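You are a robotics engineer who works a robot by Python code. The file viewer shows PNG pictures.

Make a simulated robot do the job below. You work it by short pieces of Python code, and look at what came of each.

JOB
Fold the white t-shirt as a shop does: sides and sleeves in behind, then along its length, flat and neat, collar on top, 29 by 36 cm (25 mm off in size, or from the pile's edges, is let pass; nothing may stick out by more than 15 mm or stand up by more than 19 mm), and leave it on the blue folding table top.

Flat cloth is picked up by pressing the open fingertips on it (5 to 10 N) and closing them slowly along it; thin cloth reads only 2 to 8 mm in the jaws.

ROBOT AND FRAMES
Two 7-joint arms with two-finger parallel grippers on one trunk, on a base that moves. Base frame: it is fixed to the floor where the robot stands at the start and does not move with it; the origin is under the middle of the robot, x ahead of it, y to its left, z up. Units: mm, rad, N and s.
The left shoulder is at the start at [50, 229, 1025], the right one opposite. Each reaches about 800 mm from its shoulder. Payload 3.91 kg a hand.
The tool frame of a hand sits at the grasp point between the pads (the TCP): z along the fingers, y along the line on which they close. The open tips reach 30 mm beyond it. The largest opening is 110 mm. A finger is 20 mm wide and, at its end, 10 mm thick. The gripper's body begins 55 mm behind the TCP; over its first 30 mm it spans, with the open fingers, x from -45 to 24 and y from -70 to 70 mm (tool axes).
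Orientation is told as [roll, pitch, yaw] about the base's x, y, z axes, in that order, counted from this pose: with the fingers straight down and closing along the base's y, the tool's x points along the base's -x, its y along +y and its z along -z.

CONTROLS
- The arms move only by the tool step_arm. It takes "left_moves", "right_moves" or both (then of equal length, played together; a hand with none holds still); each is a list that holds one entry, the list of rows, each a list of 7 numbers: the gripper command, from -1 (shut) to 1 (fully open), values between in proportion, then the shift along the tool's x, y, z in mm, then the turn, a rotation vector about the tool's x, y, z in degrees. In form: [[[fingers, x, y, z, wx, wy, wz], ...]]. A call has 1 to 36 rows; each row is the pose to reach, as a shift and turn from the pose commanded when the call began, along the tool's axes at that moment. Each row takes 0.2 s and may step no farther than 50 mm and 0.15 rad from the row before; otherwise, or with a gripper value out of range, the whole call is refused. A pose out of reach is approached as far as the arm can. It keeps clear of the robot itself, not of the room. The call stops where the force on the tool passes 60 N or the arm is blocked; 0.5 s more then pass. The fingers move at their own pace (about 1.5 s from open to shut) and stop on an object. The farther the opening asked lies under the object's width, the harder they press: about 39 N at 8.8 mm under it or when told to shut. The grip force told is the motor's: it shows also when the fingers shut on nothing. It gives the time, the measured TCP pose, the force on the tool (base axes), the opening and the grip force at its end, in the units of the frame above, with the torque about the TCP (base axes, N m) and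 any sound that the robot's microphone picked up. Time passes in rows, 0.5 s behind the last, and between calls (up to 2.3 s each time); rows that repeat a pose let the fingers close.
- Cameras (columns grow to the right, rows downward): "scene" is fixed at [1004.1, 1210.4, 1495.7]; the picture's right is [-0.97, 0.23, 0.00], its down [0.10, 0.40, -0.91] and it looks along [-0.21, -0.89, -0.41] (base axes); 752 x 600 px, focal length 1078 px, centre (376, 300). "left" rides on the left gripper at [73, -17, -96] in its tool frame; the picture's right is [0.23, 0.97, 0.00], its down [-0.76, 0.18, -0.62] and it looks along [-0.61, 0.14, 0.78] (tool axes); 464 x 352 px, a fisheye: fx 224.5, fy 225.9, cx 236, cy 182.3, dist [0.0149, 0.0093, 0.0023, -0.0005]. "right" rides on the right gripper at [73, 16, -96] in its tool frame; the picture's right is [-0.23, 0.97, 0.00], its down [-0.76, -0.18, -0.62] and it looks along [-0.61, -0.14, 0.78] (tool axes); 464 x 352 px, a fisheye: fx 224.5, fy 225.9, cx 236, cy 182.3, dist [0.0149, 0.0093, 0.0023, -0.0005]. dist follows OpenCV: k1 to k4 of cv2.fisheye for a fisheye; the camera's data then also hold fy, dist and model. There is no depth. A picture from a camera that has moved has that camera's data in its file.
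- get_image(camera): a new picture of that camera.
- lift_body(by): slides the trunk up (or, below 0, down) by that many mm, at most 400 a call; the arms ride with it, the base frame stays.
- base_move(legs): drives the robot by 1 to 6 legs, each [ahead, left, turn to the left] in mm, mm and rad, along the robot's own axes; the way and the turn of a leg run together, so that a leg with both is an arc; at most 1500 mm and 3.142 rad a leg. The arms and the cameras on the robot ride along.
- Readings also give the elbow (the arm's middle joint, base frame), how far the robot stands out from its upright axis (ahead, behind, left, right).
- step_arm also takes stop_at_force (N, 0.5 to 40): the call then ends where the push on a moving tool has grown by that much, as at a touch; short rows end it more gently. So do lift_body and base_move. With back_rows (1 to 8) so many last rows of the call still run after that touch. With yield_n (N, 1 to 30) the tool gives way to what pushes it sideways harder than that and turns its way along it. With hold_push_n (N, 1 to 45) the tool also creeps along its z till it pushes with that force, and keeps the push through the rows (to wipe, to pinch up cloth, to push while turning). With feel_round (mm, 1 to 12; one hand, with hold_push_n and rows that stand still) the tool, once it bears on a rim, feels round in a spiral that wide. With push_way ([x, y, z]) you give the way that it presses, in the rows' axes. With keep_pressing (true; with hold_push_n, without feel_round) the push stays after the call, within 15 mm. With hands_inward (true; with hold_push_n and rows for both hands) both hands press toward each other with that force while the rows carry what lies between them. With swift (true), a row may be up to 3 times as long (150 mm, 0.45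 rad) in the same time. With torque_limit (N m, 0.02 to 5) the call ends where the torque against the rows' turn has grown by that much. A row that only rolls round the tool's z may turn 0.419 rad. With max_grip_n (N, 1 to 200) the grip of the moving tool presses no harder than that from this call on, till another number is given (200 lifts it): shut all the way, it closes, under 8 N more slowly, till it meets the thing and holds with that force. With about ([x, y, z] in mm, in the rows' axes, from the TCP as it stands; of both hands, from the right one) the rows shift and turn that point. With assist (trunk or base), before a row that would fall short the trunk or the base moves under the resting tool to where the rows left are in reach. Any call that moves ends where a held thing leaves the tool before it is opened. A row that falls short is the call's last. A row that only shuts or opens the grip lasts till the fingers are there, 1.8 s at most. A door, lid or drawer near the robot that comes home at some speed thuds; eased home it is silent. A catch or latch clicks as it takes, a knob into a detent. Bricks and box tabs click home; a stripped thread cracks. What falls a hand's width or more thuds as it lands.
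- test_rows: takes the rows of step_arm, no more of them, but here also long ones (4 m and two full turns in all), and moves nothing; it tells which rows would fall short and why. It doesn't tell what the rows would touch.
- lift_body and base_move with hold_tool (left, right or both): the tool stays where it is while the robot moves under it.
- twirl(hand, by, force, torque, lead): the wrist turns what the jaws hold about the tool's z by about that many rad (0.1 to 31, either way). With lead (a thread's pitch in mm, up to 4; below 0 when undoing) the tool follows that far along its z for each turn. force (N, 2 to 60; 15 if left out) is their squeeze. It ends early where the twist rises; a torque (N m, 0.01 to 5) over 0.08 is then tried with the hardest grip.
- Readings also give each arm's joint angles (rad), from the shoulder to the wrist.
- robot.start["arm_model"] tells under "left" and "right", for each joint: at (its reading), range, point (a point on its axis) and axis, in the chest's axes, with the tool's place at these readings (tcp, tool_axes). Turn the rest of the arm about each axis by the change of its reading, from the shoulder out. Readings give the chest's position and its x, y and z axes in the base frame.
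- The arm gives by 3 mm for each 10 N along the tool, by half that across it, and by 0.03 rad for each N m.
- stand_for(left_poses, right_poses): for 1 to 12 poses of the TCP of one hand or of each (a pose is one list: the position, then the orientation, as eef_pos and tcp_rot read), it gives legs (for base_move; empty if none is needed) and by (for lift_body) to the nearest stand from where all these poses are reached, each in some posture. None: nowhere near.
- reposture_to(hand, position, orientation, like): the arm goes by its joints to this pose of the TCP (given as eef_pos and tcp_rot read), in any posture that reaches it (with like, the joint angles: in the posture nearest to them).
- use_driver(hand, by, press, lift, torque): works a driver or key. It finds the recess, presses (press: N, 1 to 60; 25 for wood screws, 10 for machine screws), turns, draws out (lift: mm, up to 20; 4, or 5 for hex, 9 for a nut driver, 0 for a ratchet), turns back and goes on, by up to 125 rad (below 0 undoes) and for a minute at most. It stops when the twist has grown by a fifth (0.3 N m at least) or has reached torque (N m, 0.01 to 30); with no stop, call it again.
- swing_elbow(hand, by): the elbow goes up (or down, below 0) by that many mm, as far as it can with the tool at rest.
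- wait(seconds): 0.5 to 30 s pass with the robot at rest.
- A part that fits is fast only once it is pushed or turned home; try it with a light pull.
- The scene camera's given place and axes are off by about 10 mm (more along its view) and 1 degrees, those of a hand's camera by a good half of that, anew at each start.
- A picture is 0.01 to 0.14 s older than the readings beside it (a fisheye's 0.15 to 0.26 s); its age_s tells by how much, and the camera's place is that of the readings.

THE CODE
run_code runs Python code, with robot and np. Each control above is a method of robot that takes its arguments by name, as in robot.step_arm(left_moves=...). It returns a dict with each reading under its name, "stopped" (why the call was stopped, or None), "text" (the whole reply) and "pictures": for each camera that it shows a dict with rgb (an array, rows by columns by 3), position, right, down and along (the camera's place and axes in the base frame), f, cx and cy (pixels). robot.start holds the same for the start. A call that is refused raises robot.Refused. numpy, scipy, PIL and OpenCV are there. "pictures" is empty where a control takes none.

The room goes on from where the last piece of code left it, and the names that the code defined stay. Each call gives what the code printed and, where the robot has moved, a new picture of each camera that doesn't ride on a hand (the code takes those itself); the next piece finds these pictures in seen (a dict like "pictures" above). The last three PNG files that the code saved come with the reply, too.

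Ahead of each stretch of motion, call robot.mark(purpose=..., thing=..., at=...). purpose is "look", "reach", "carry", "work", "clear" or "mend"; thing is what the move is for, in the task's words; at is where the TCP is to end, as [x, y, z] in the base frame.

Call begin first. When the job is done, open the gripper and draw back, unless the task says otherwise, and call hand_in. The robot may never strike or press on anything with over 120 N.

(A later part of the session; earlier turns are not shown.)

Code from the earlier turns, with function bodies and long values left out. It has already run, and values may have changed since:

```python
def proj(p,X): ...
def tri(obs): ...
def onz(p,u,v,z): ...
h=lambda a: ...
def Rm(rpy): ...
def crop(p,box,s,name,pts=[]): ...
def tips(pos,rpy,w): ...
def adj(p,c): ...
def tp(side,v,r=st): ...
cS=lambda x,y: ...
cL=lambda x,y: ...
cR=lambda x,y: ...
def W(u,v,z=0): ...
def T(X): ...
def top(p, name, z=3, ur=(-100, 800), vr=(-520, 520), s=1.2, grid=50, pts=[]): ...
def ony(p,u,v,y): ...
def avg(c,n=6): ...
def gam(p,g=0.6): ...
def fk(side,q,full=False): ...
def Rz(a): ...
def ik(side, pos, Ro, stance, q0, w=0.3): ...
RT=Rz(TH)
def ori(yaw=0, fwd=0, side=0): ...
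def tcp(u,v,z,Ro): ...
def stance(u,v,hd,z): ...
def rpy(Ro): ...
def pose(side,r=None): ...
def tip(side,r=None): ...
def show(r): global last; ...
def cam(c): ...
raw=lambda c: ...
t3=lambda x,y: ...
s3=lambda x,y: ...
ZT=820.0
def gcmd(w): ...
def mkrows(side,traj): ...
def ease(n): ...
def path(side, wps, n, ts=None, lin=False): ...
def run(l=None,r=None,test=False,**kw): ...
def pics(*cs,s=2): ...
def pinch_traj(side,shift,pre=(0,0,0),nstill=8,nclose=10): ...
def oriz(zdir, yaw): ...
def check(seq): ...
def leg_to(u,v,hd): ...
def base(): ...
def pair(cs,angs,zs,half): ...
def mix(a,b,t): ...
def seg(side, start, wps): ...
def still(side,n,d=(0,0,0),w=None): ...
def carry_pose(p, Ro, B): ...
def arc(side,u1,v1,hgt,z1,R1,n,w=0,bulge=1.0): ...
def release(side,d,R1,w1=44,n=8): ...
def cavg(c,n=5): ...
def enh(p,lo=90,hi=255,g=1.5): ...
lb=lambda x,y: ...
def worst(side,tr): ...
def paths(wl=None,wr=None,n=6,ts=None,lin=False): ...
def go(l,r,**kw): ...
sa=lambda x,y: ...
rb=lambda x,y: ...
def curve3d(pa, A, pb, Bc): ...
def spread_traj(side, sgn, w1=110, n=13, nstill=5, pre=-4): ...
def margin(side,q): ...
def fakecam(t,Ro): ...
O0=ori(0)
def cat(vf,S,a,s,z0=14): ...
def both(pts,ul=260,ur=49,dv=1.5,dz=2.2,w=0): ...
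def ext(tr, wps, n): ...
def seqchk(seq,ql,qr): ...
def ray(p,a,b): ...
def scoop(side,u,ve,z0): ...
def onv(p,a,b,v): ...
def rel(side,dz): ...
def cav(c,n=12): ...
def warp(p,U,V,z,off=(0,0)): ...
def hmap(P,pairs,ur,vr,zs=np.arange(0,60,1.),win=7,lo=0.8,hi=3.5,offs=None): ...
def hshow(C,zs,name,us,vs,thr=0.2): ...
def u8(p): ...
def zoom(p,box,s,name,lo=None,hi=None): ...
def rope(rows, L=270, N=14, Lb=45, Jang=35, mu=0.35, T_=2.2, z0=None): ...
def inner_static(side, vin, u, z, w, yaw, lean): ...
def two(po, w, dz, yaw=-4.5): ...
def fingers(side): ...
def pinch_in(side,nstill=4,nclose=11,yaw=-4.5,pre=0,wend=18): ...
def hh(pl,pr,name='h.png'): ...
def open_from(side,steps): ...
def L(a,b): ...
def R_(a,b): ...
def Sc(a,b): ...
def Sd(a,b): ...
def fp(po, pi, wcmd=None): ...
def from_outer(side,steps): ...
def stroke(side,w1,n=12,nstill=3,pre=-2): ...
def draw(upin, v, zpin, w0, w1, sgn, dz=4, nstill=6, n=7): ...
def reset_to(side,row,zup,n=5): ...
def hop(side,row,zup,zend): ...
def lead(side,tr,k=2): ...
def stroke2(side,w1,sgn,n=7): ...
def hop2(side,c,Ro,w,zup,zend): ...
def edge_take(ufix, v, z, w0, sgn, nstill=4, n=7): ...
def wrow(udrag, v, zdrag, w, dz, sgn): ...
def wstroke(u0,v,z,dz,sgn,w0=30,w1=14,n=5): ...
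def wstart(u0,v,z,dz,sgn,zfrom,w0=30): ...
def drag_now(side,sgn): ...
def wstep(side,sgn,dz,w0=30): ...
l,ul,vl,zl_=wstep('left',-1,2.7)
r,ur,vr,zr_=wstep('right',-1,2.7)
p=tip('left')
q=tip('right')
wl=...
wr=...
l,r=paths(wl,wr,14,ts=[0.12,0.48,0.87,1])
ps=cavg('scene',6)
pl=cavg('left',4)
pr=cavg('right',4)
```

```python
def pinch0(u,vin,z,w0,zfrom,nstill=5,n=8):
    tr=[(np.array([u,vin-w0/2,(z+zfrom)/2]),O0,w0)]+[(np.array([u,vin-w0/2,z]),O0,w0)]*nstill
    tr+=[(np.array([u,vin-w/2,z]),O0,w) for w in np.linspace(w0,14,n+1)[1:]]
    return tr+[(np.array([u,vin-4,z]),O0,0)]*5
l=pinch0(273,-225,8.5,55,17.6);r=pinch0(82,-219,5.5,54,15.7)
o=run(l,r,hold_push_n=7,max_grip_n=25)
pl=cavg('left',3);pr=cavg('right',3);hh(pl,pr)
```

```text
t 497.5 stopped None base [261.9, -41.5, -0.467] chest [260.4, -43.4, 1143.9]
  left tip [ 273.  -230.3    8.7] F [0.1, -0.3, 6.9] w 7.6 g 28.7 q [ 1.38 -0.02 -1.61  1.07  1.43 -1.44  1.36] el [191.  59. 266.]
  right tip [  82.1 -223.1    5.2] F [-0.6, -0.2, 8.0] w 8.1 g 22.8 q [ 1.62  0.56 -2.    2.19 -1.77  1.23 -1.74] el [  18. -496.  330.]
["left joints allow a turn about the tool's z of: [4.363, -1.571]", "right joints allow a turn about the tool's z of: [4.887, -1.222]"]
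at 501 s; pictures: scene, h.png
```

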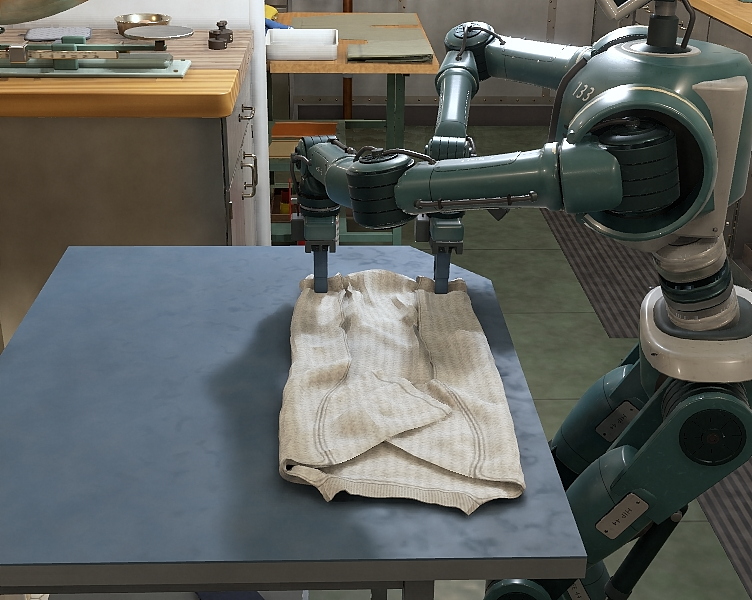

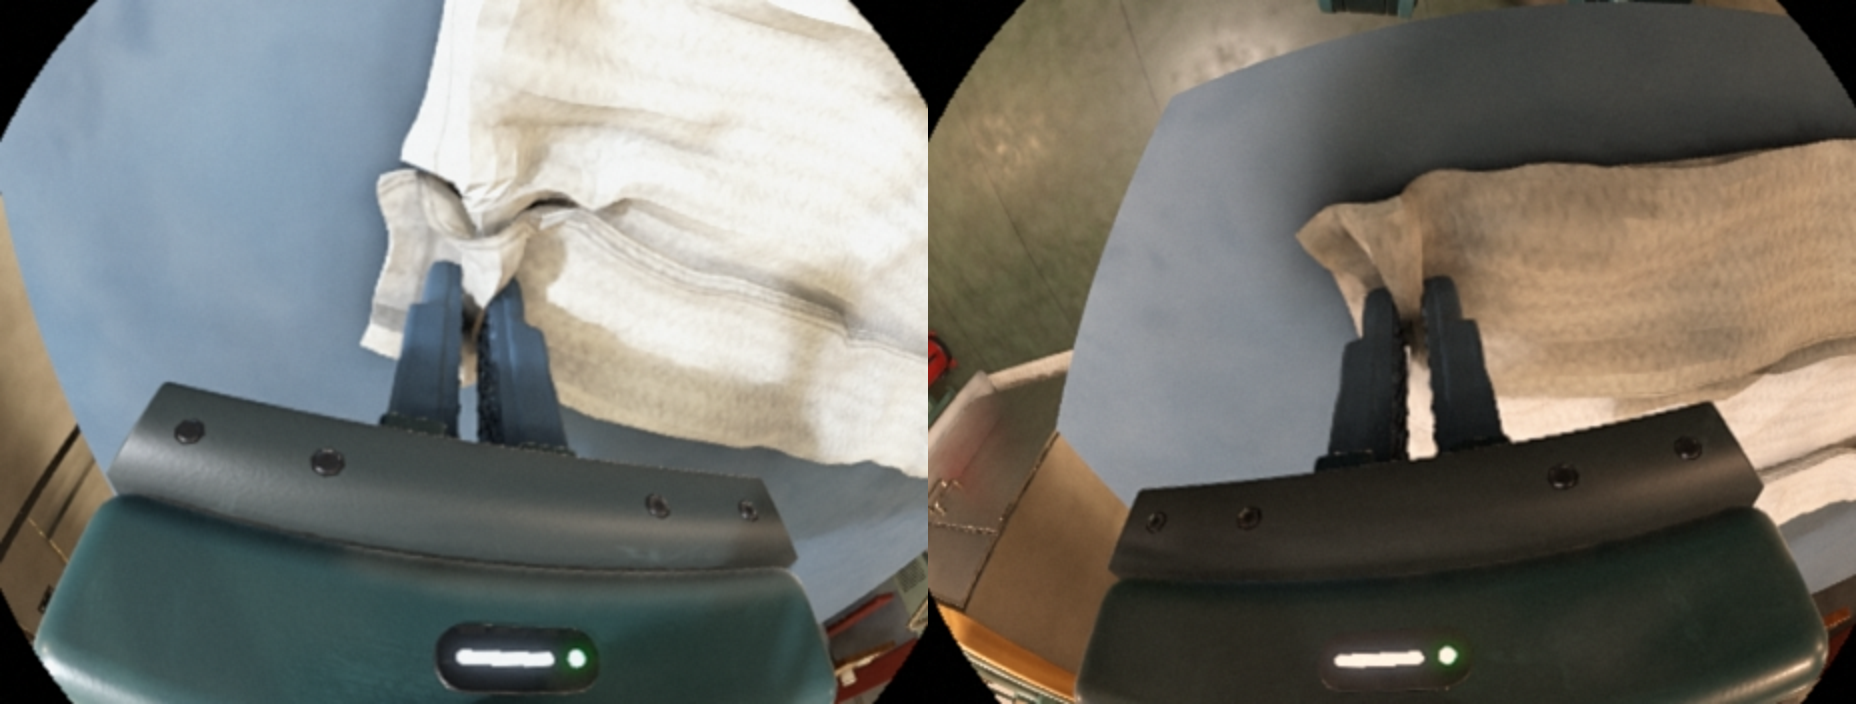

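```python
robot.mark(purpose='mend',thing='white t-shirt: fold the hem half up again, shorter',at=tcp(273,229,32,O0).tolist())
wl=[((273,-215,55),O0,0),((273,-150,128),O0,0),((273,-62,204),O0,0)]
wr=[((82,-208,51),O0,0),((82,-146,122),O0,0),((82,-62,194),O0,0)]
l,r=paths(wl,wr,9)
o=go(l,r)
o=robot.base_move(legs=[leg_to(-200,122,-14)],hold_tool='both');show(o)
ps=cavg('scene',6);pl=cavg('left',4);pr=cavg('right',4);hh(pl,pr)
top(ps,'t.png',z=8,ur=(-30,400),vr=(-100,440),s=2.2)
```

```text
every row is in reach
t 504.0 stopped None base [261.9, -41.6, -0.467] chest [261.3, -43.7, 1142.4]
  left tip [273.3 -62.2 201.9] F [0.0, 0.4, -0.3] w 7.3 g 27.6 q [ 1.68  0.51 -1.4   1.66  1.68 -1.79  1.4 ] el [205. 223. 356.]
  right tip [ 82.6 -62.6 192.1] F [-0.1, 0.8, 0.1] w 7.3 g 22.7 q [ 1.93  0.09 -1.56  1.94 -1.22  1.48 -1.55] el [  70. -363.  432.]
["left joints allow a turn about the tool's z of: [4.363, -1.571]", "right joints allow a turn about the tool's z of: [4.712, -1.396]"]
t 508.5 stopped None base [300.6, 126.4, -0.465] chest [299.9, 123.7, 1143.3]
  left tip [273.4 -61.3 201.3] F [0.0, 0.3, -0.4] w 7.3 g 28.1 q [ 1.7  -0.05 -1.44  1.05  1.62 -1.75  1.36] el [192. 223. 367.]
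  right tip [ 82.4 -61.8 191.5] F [-0.1, 1.0, -0.1] w 7.3 g 22.1 q [ 1.89  0.69 -1.57  2.22 -1.25  1.57 -1.84] el [ -19. -346.  403.]
at 509 s; pictures: scene, h.png, t.png
```

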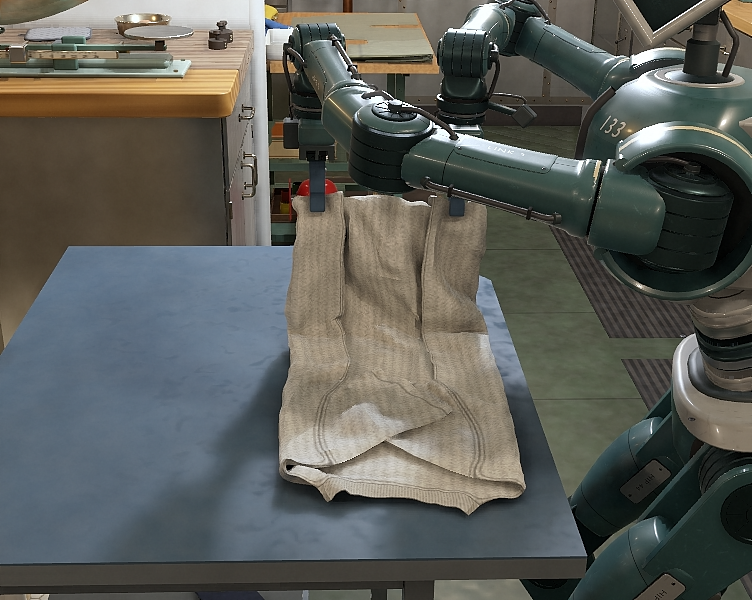

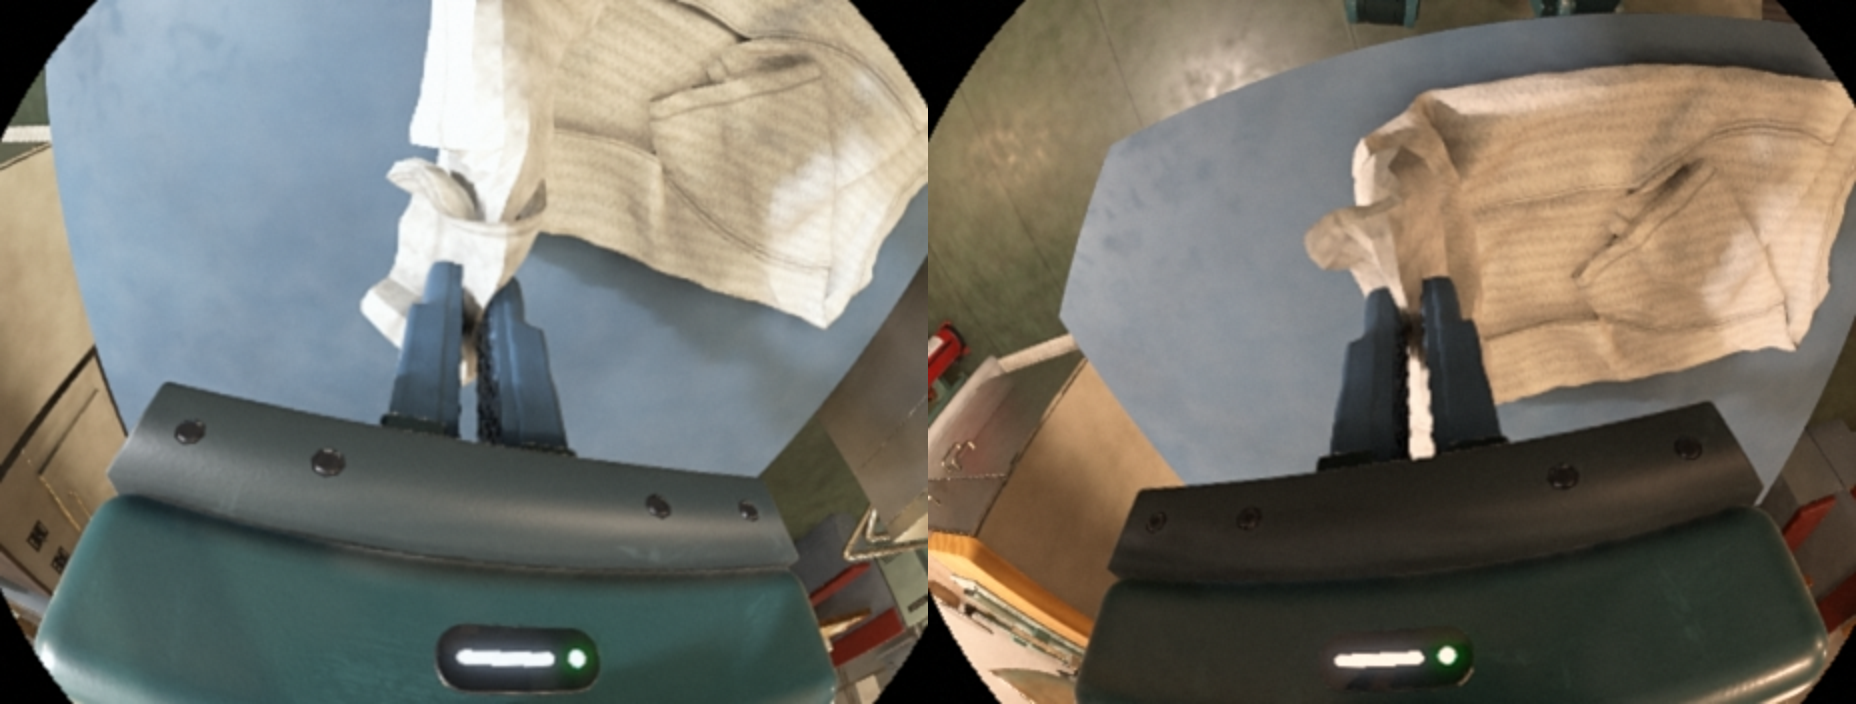

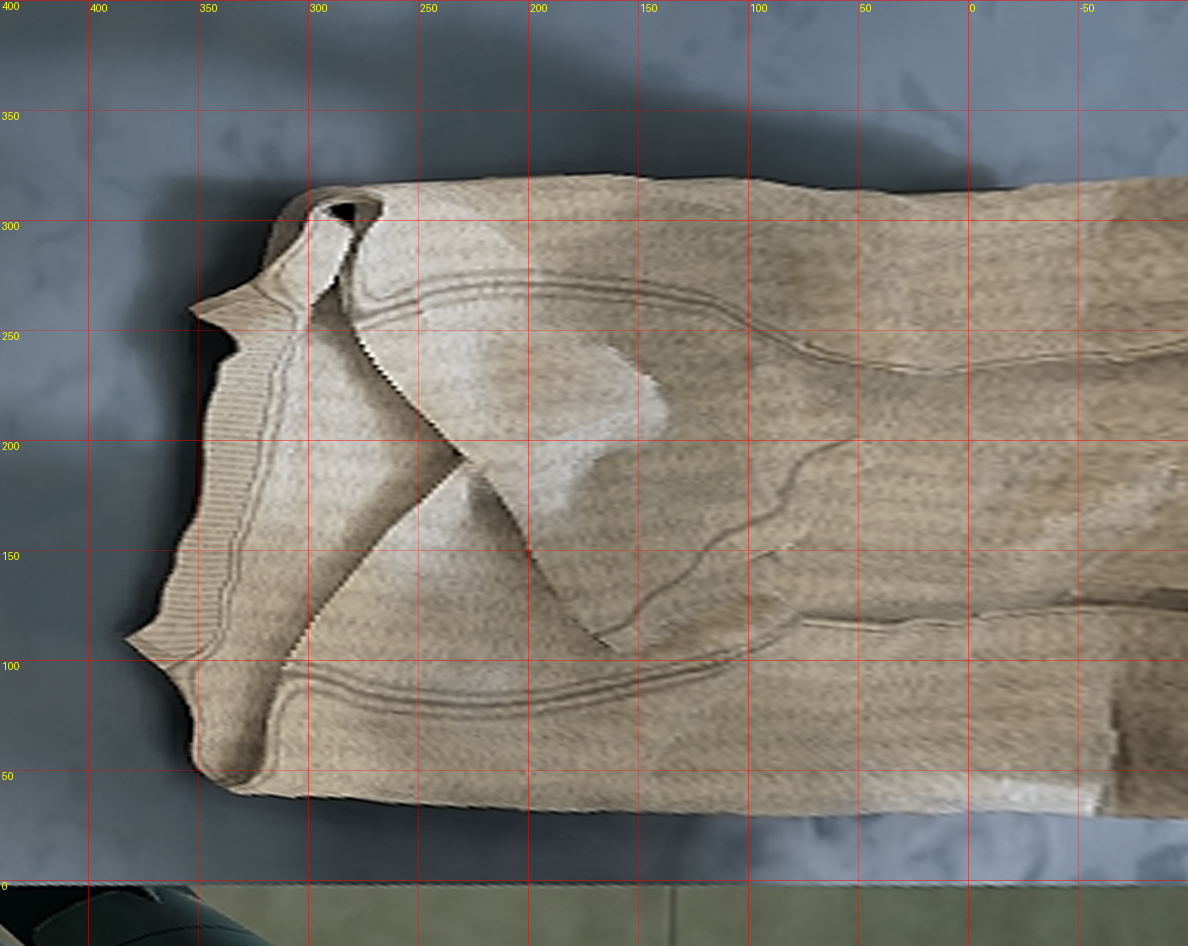

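```python
crop(pl,(360,40,464,180),7,'a.png');crop(pr,(380,20,464,190),6,'b.png');crop(ps,(270,440,540,525),5,'c.png')
```

```text
at 509 s; pictures: a.png, b.png, c.png
```

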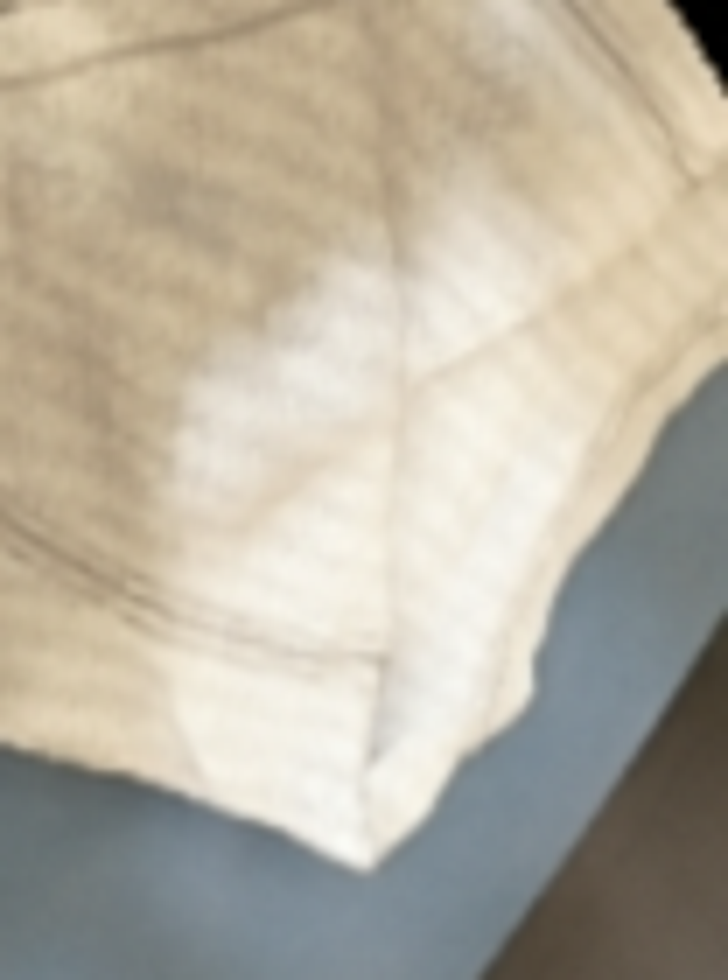

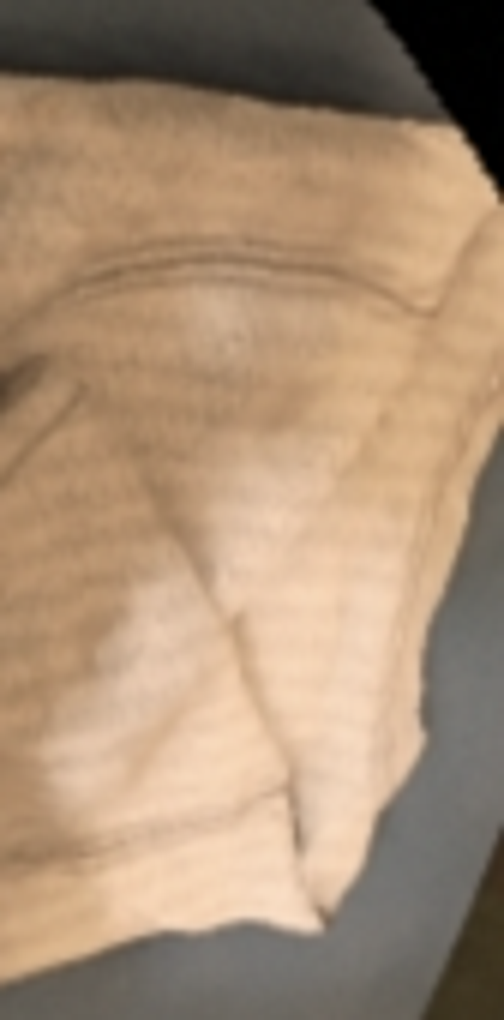

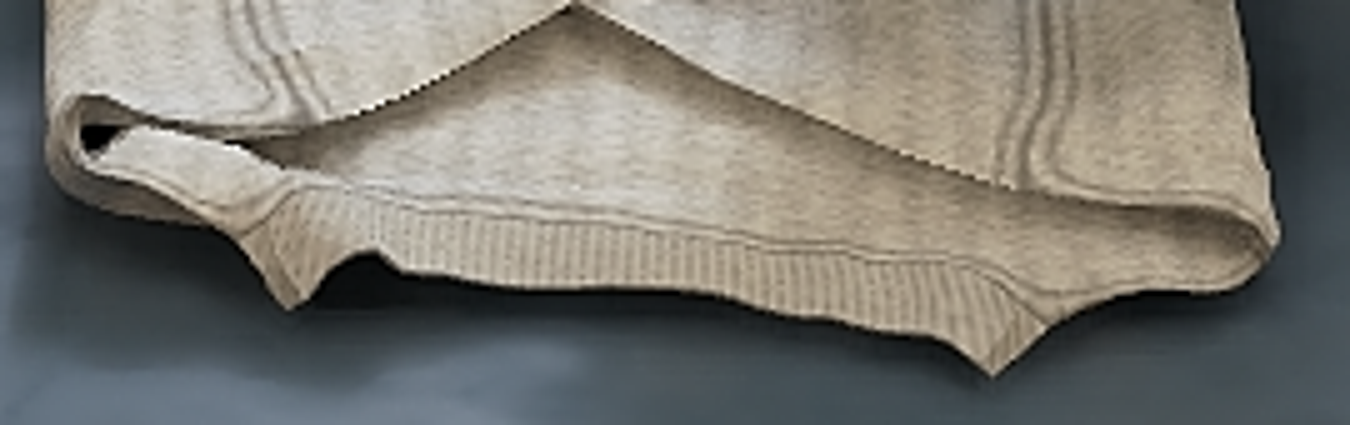

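```python
La=lambda a,b:(pl,360+a/7-.5,40+b/7-.5);Rb=lambda a,b:(pr,380+a/6-.5,20+b/6-.5);Sx=lambda a,b:(ps,270+a/5-.5,440+b/5-.5)
for nm,obs in [('far shoulder pt',[La(386,657),Rb(290,790),Sx(310,127)]),('near shoulder pt',[La(695,188),Rb(432,313),Sx(1015,190)]),('far corner',[La(368,873),Rb(325,932),Sx(62,125)]),('far tip',[La(533,698),Rb(424,742),Sx(291,310)]),('cross',[La(400,385),Rb(228,625),Sx(572,5)])]:
    X,e=tri(obs);print(nm,T(X).round(),np.round(e,1).tolist())
for nm,(a,b) in [('near tip',(993,377)),('near neck seam',(1045,328)),('near corner',(1270,255)),('back collar mid',(640,290))]:
    print(nm,[T(onz(*Sx(a,b),ZT+z)).round()[:2].tolist() for z in (3,10,17)])
```

```text
far shoulder pt [257. 289.  15.] [[0.9, 1.3], [-1.0, -2.1], [-1.7, -1.4]]
near shoulder pt [ 98. 316.  11.] [[0.8, 1.1], [-1.0, -1.3], [-0.7, -0.5]]
far corner [312. 314.  32.] [[0.8, 0.9], [-0.8, -1.7], [-1.6, -1.3]]
far tip [253. 361.  13.] [[-0.9, 3.5], [-0.7, -0.9], [5.7, 0.0]]
cross [192. 242.  16.] [[0.8, 1.6], [-1.3, -0.8], [0.8, -0.3]]
near tip [[109.0, 376.0], [110.0, 386.0], [112.0, 396.0]]
near neck seam [[95.0, 359.0], [97.0, 369.0], [98.0, 379.0]]
near corner [[41.0, 332.0], [44.0, 343.0], [46.0, 353.0]]
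back collar mid [[183.0, 342.0], [183.0, 352.0], [184.0, 362.0]]
at 509 s; pictures: none, as the robot has not moved
```

```python
def hp(pts): return [((273,v-5,z+3),O0,0) for v,z in pts],[((82,v,z-1.5),O0,0) for v,z in pts]
wl,wr=hp([(-20,226),(20,246),(62,241),(105,221)])
l,r=paths(wl,wr,9)
o=go(l,r)
ps=cavg('scene',4);pl=cavg('left',4);pr=cavg('right',4);hh(pl,pr)
top(pr,'b.png',z=14,ur=(0,340),vr=(-60,200),s=2.6,grid=20)
```

```text
every row is in reach
t 511.1 stopped None base [300.6, 126.5, -0.465] chest [299.8, 124.0, 1143.7]
  left tip [272.5 100.5 224.2] F [-0.2, 0.2, -0.2] w 7.3 g 27.9 q [ 1.79  0.48 -1.49  1.61  1.78 -1.74  1.4 ] el [203. 387. 388.]
  right tip [ 82.1 105.8 220. ] F [-0.2, 0.7, -0.1] w 7.3 g 21.9 q [ 1.98  0.11 -1.52  1.93 -1.15  1.51 -1.56] el [  65. -194.  449.]
["left joints allow a turn about the tool's z of: [4.363, -1.571]", "right joints allow a turn about the tool's z of: [4.363, -1.571]"]
at 512 s; pictures: scene, h.png, b.png
```

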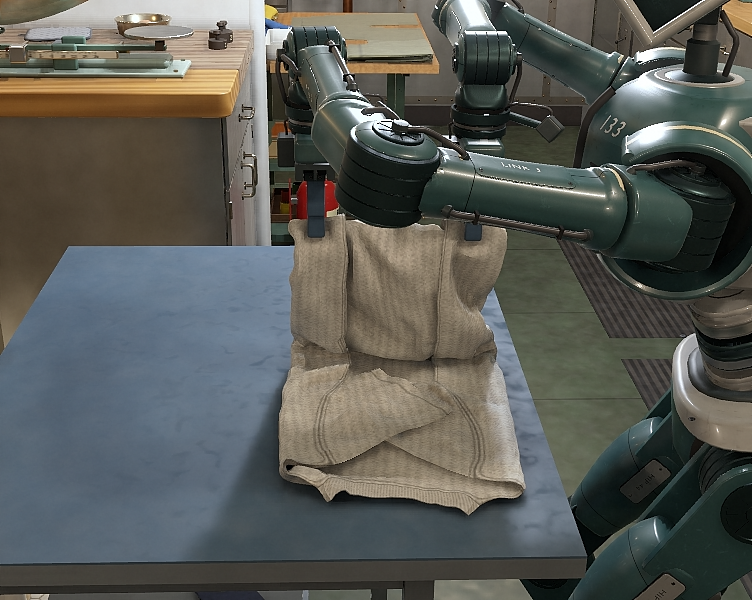

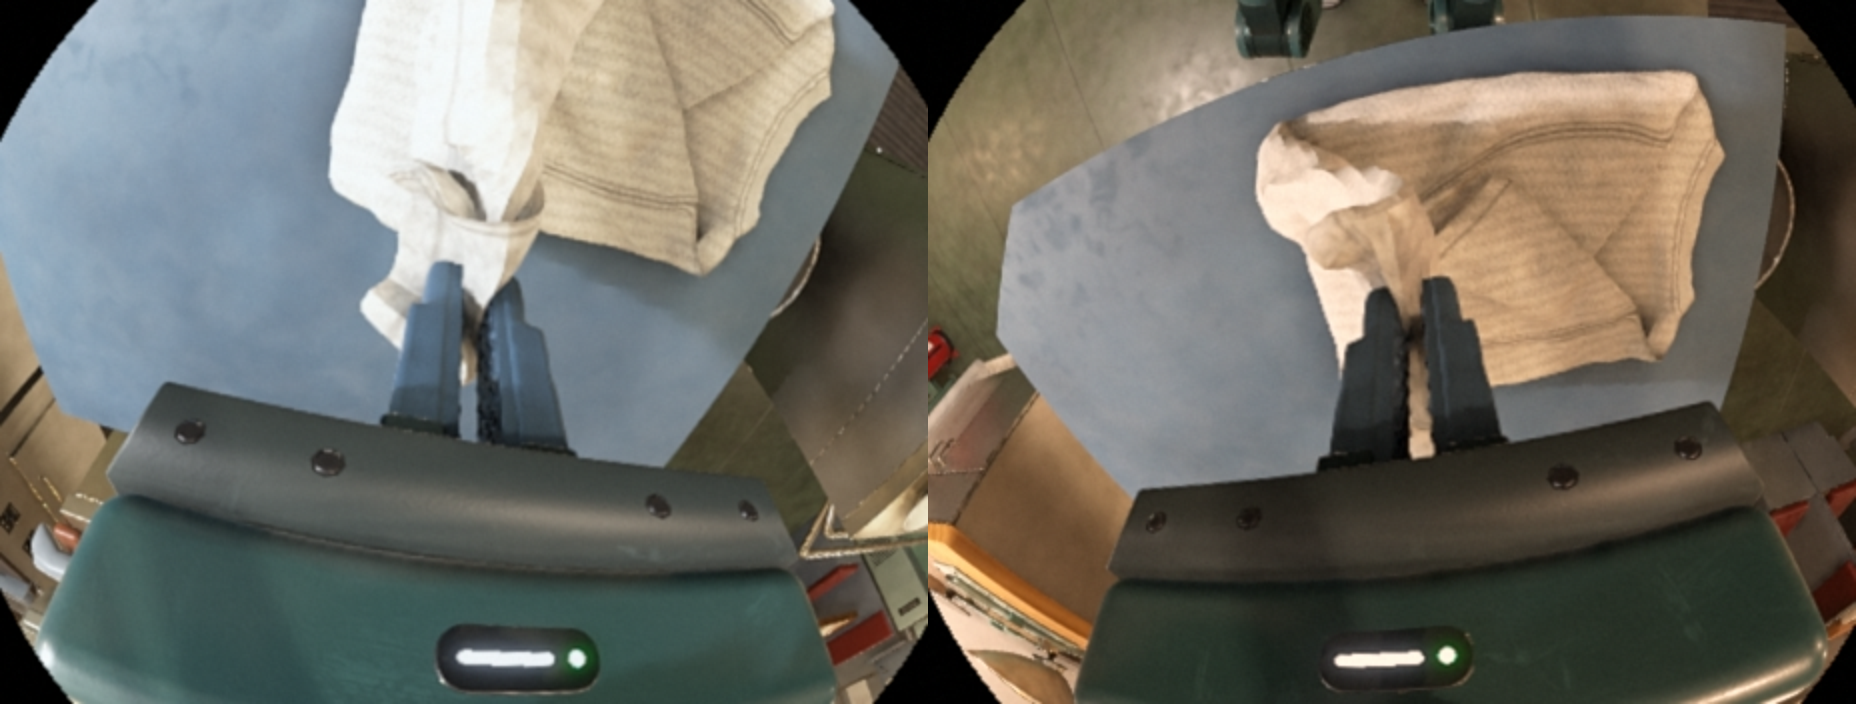

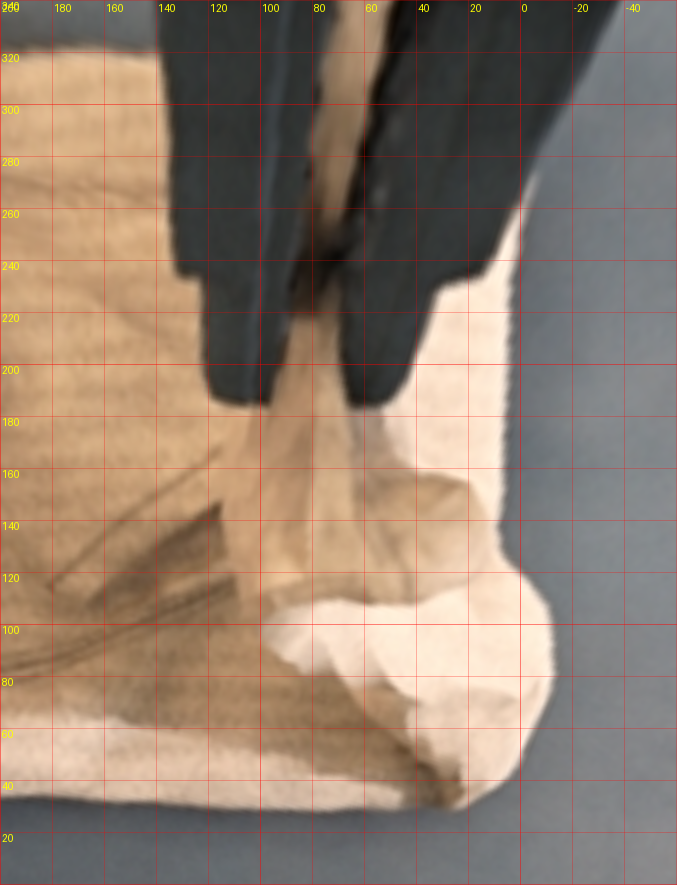

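```python
o=robot.base_move(legs=[leg_to(-205,292,-14)],hold_tool='both');show(o)
ps=cavg('scene',5);pl=cavg('left',4);pr=cavg('right',4)
crop(ps,(270,200,540,420),4,'c.png');crop(pr,(140,30,300,190),5,'b.png')
top(pl,'a.png',z=20,ur=(140,360),vr=(-60,160),s=3,grid=20)
```

```text
t 515.8 stopped None base [334.7, 283.9, -0.457] chest [329.3, 285.6, 1142.8]
  left tip [272.9  98.1 223.5] F [-0.2, 0.6, -0.4] w 7.3 g 28.1 q [ 1.79 -0.1  -1.51  0.94  1.73 -1.74  1.31] el [176. 377. 392.]
  right tip [ 82.2 103.2 220. ] F [-0.5, 1.0, 0.3] w 7.3 g 22.5 q [ 1.93  0.68 -1.53  2.17 -1.18  1.63 -1.87] el [ -25. -178.  414.]
at 516 s; pictures: scene, c.png, b.png, a.png
```

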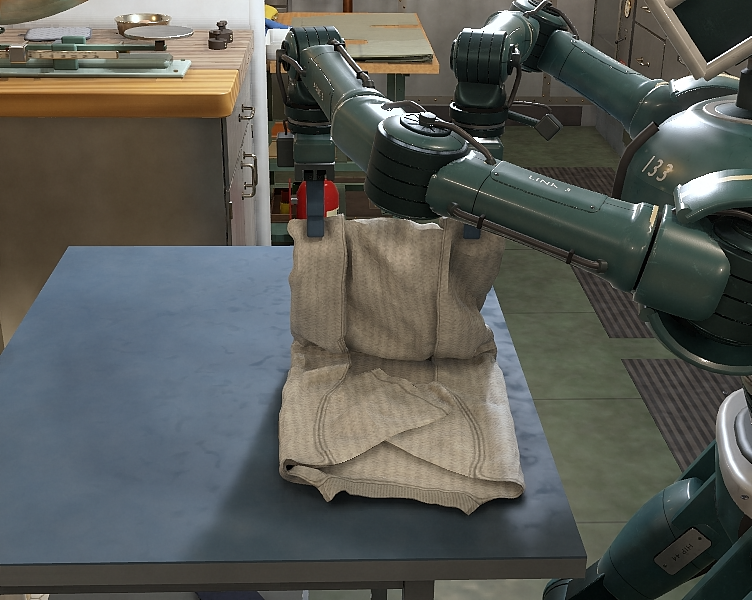

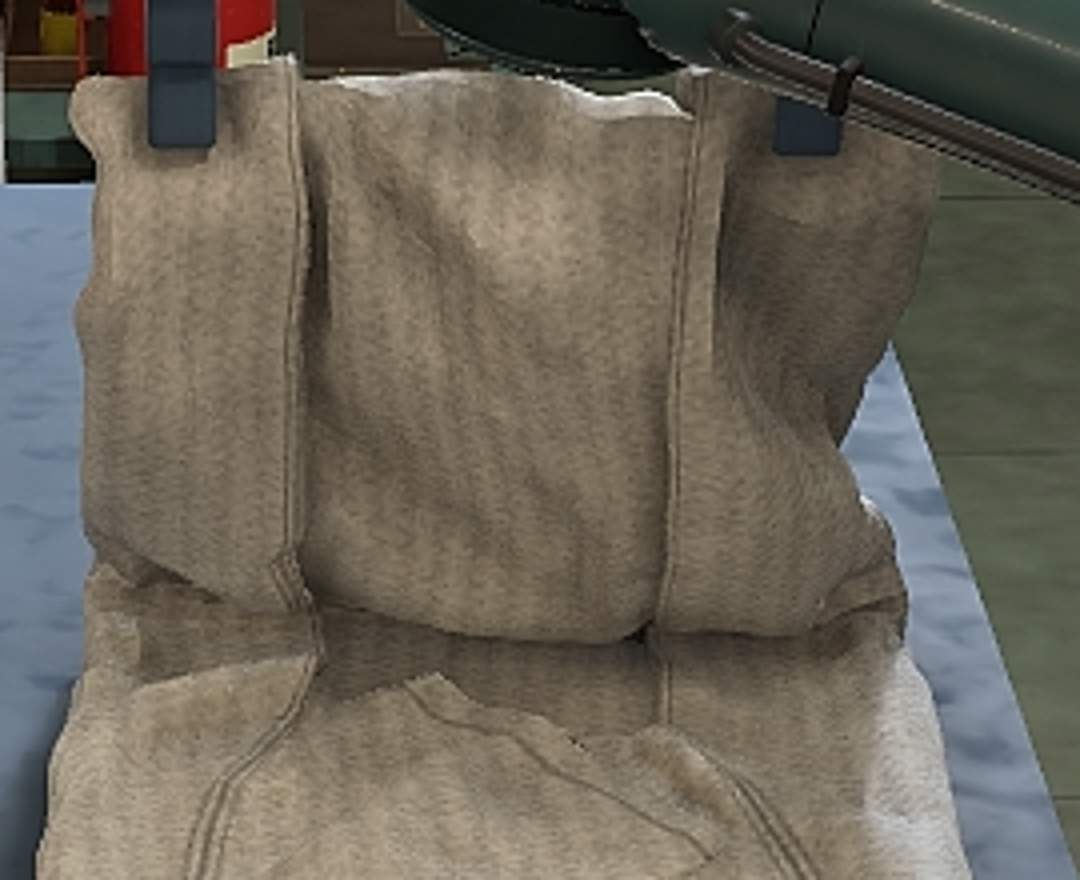

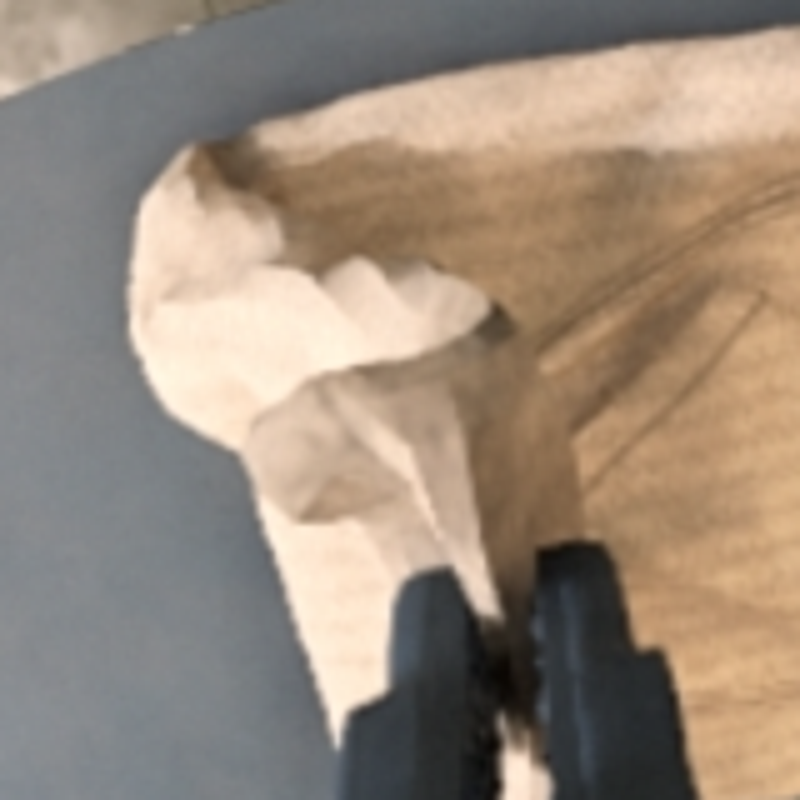

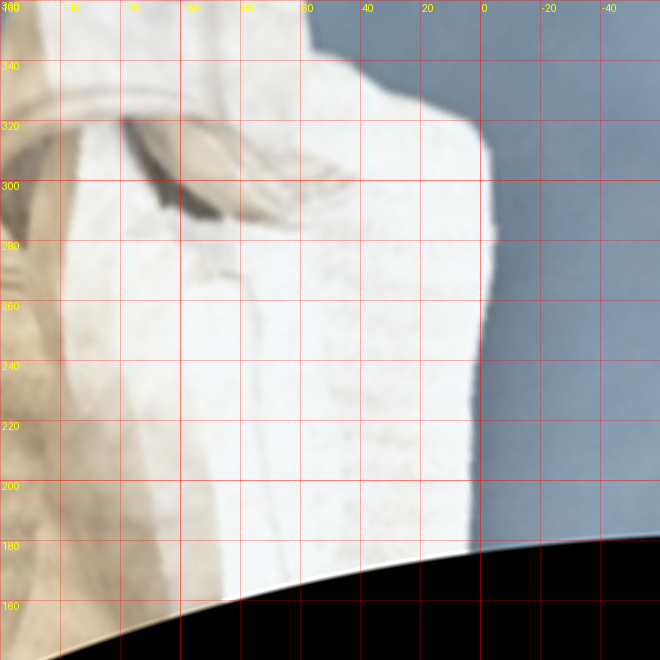

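```python
Rn=ori(0,-8,0);print((RT.T@Rn).round(2))
l,r=paths([((272,92,237),O0,0)],[((79,94,247),O0,0)],4)
o=go(l,r)
ps=cavg('scene',5);pl=cavg('left',4);pr=cavg('right',4)
crop(ps,(270,180,540,420),4,'c.png')
top(pr,'b.png',z=20,ur=(0,240),vr=(-60,160),s=3,grid=20)
top(pl,'a.png',z=20,ur=(140,360),vr=(-60,160),s=3,grid=20)
```

```text
[[-0.99 -0.   -0.14]
 [-0.    1.    0.  ]
 [ 0.14  0.   -0.99]]
every row is in reach
t 517.1 stopped None base [334.7, 284.0, -0.457] chest [329.5, 285.9, 1142.8]
  left tip [272.2  92.1 237. ] F [0.1, 0.6, -0.4] w 7.3 g 28.7 q [ 1.82 -0.13 -1.5   0.88  1.74 -1.76  1.28] el [170. 368. 398.]
  right tip [ 79.6  94.1 247.3] F [-0.1, 1.0, -0.2] w 7.3 g 22.0 q [ 1.98  0.7  -1.48  2.14 -1.12  1.69 -1.9 ] el [ -33. -181.  424.]
["left joints allow a turn about the tool's z of: [4.189, -1.745]", "right joints allow a turn about the tool's z of: [5.585, -1.222]"]
at 518 s; pictures: scene, c.png, b.png, a.png
```

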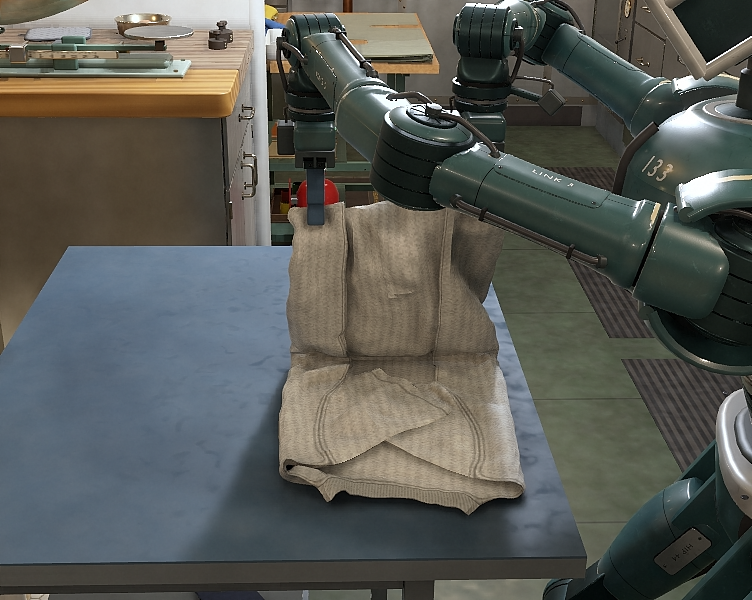

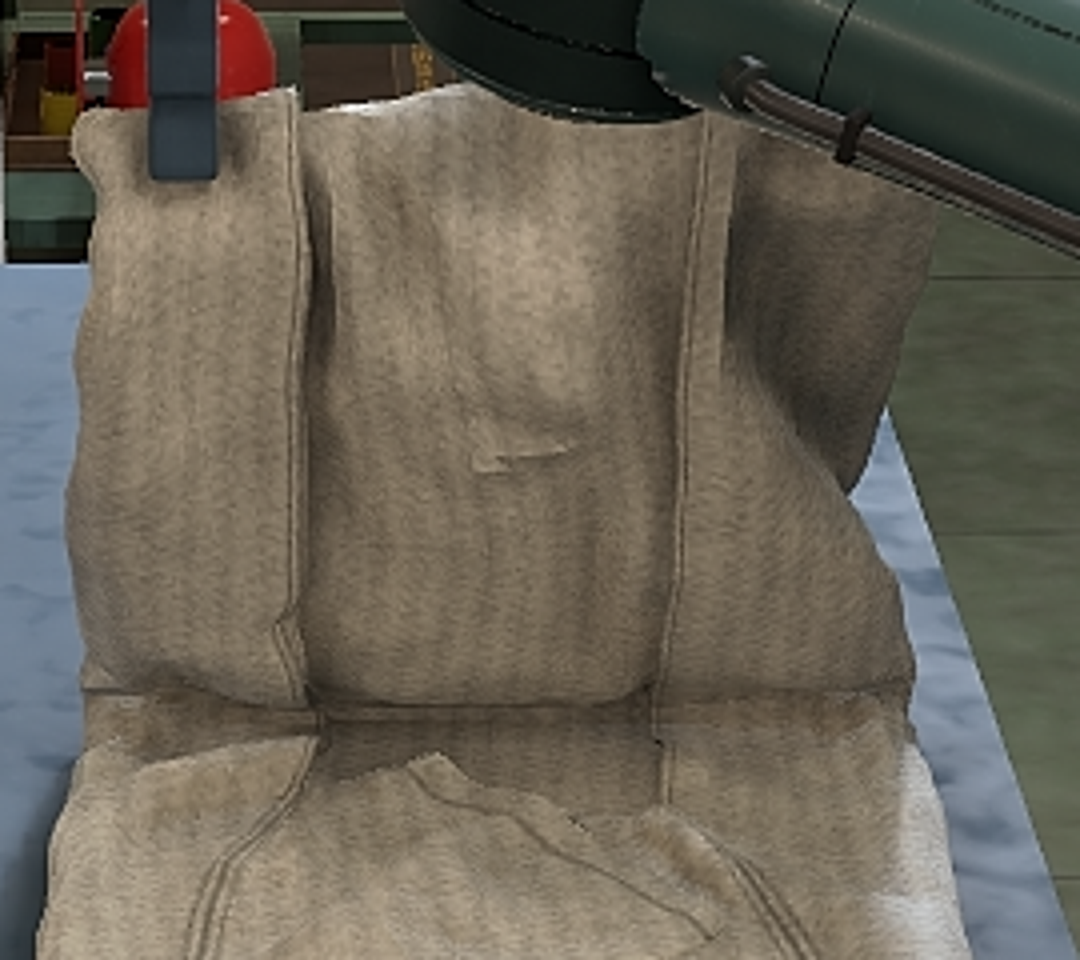

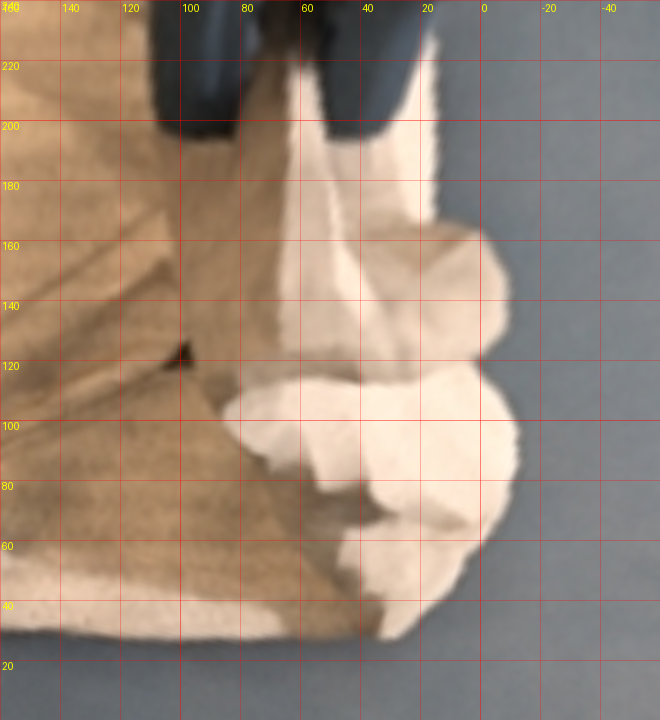

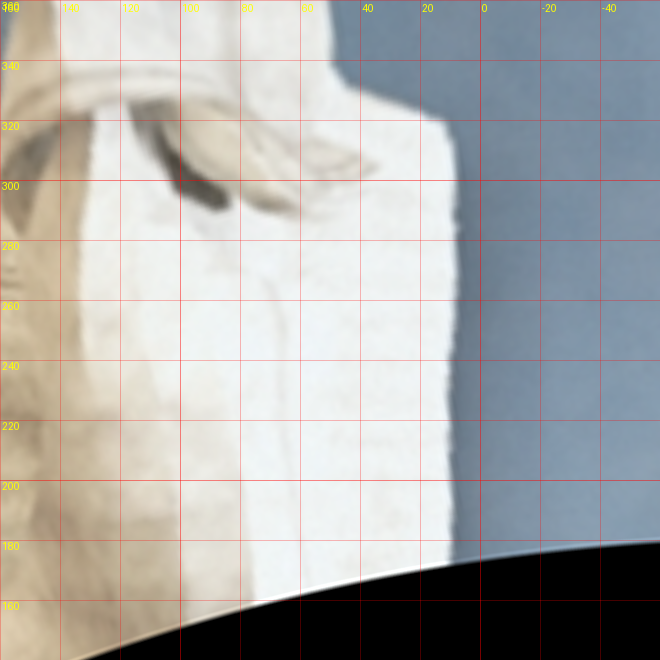

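```python
wl=[((272,v,z+2),O0,0) for v,z in [(134,208),(176,170),(203,130),(220,86)]]
wr=[((u,v,z-1.5),O0,0) for u,v,z in [(80,143,218),(80.5,188,178),(81,215,135),(81,232,88)]]
l,r=paths(wl,wr,10)
o=go(l,r)
ps=cavg('scene',5);pl=cavg('left',4);pr=cavg('right',4);hh(pl,pr)
top(pr,'b.png',z=20,ur=(0,340),vr=(-40,420),s=2.4,grid=20)
top(pl,'a.png',z=20,ur=(120,360),vr=(-40,420),s=2.4,grid=20)
```

```text
every row is in reach
t 519.9 stopped None base [334.7, 284.0, -0.457] chest [329.3, 286.0, 1141.3]
  left tip [272.2 219.6  87.3] F [0.1, 0.3, -0.1] w 7.3 g 28.0 q [ 1.57  0.36 -1.62  1.54  1.57 -1.52  1.42] el [208. 514. 321.]
  right tip [ 80.1 232.6  86.3] F [-0.4, 0.8, 0.4] w 7.3 g 22.7 q [ 1.73  0.2  -1.75  2.08 -1.5   1.36 -1.52] el [ 73. -63. 366.]
["left joints allow a turn about the tool's z of: [4.363, -1.571]", "right joints allow a turn about the tool's z of: [4.538, -1.396]"]
at 520 s; pictures: scene, h.png, b.png, a.png
```

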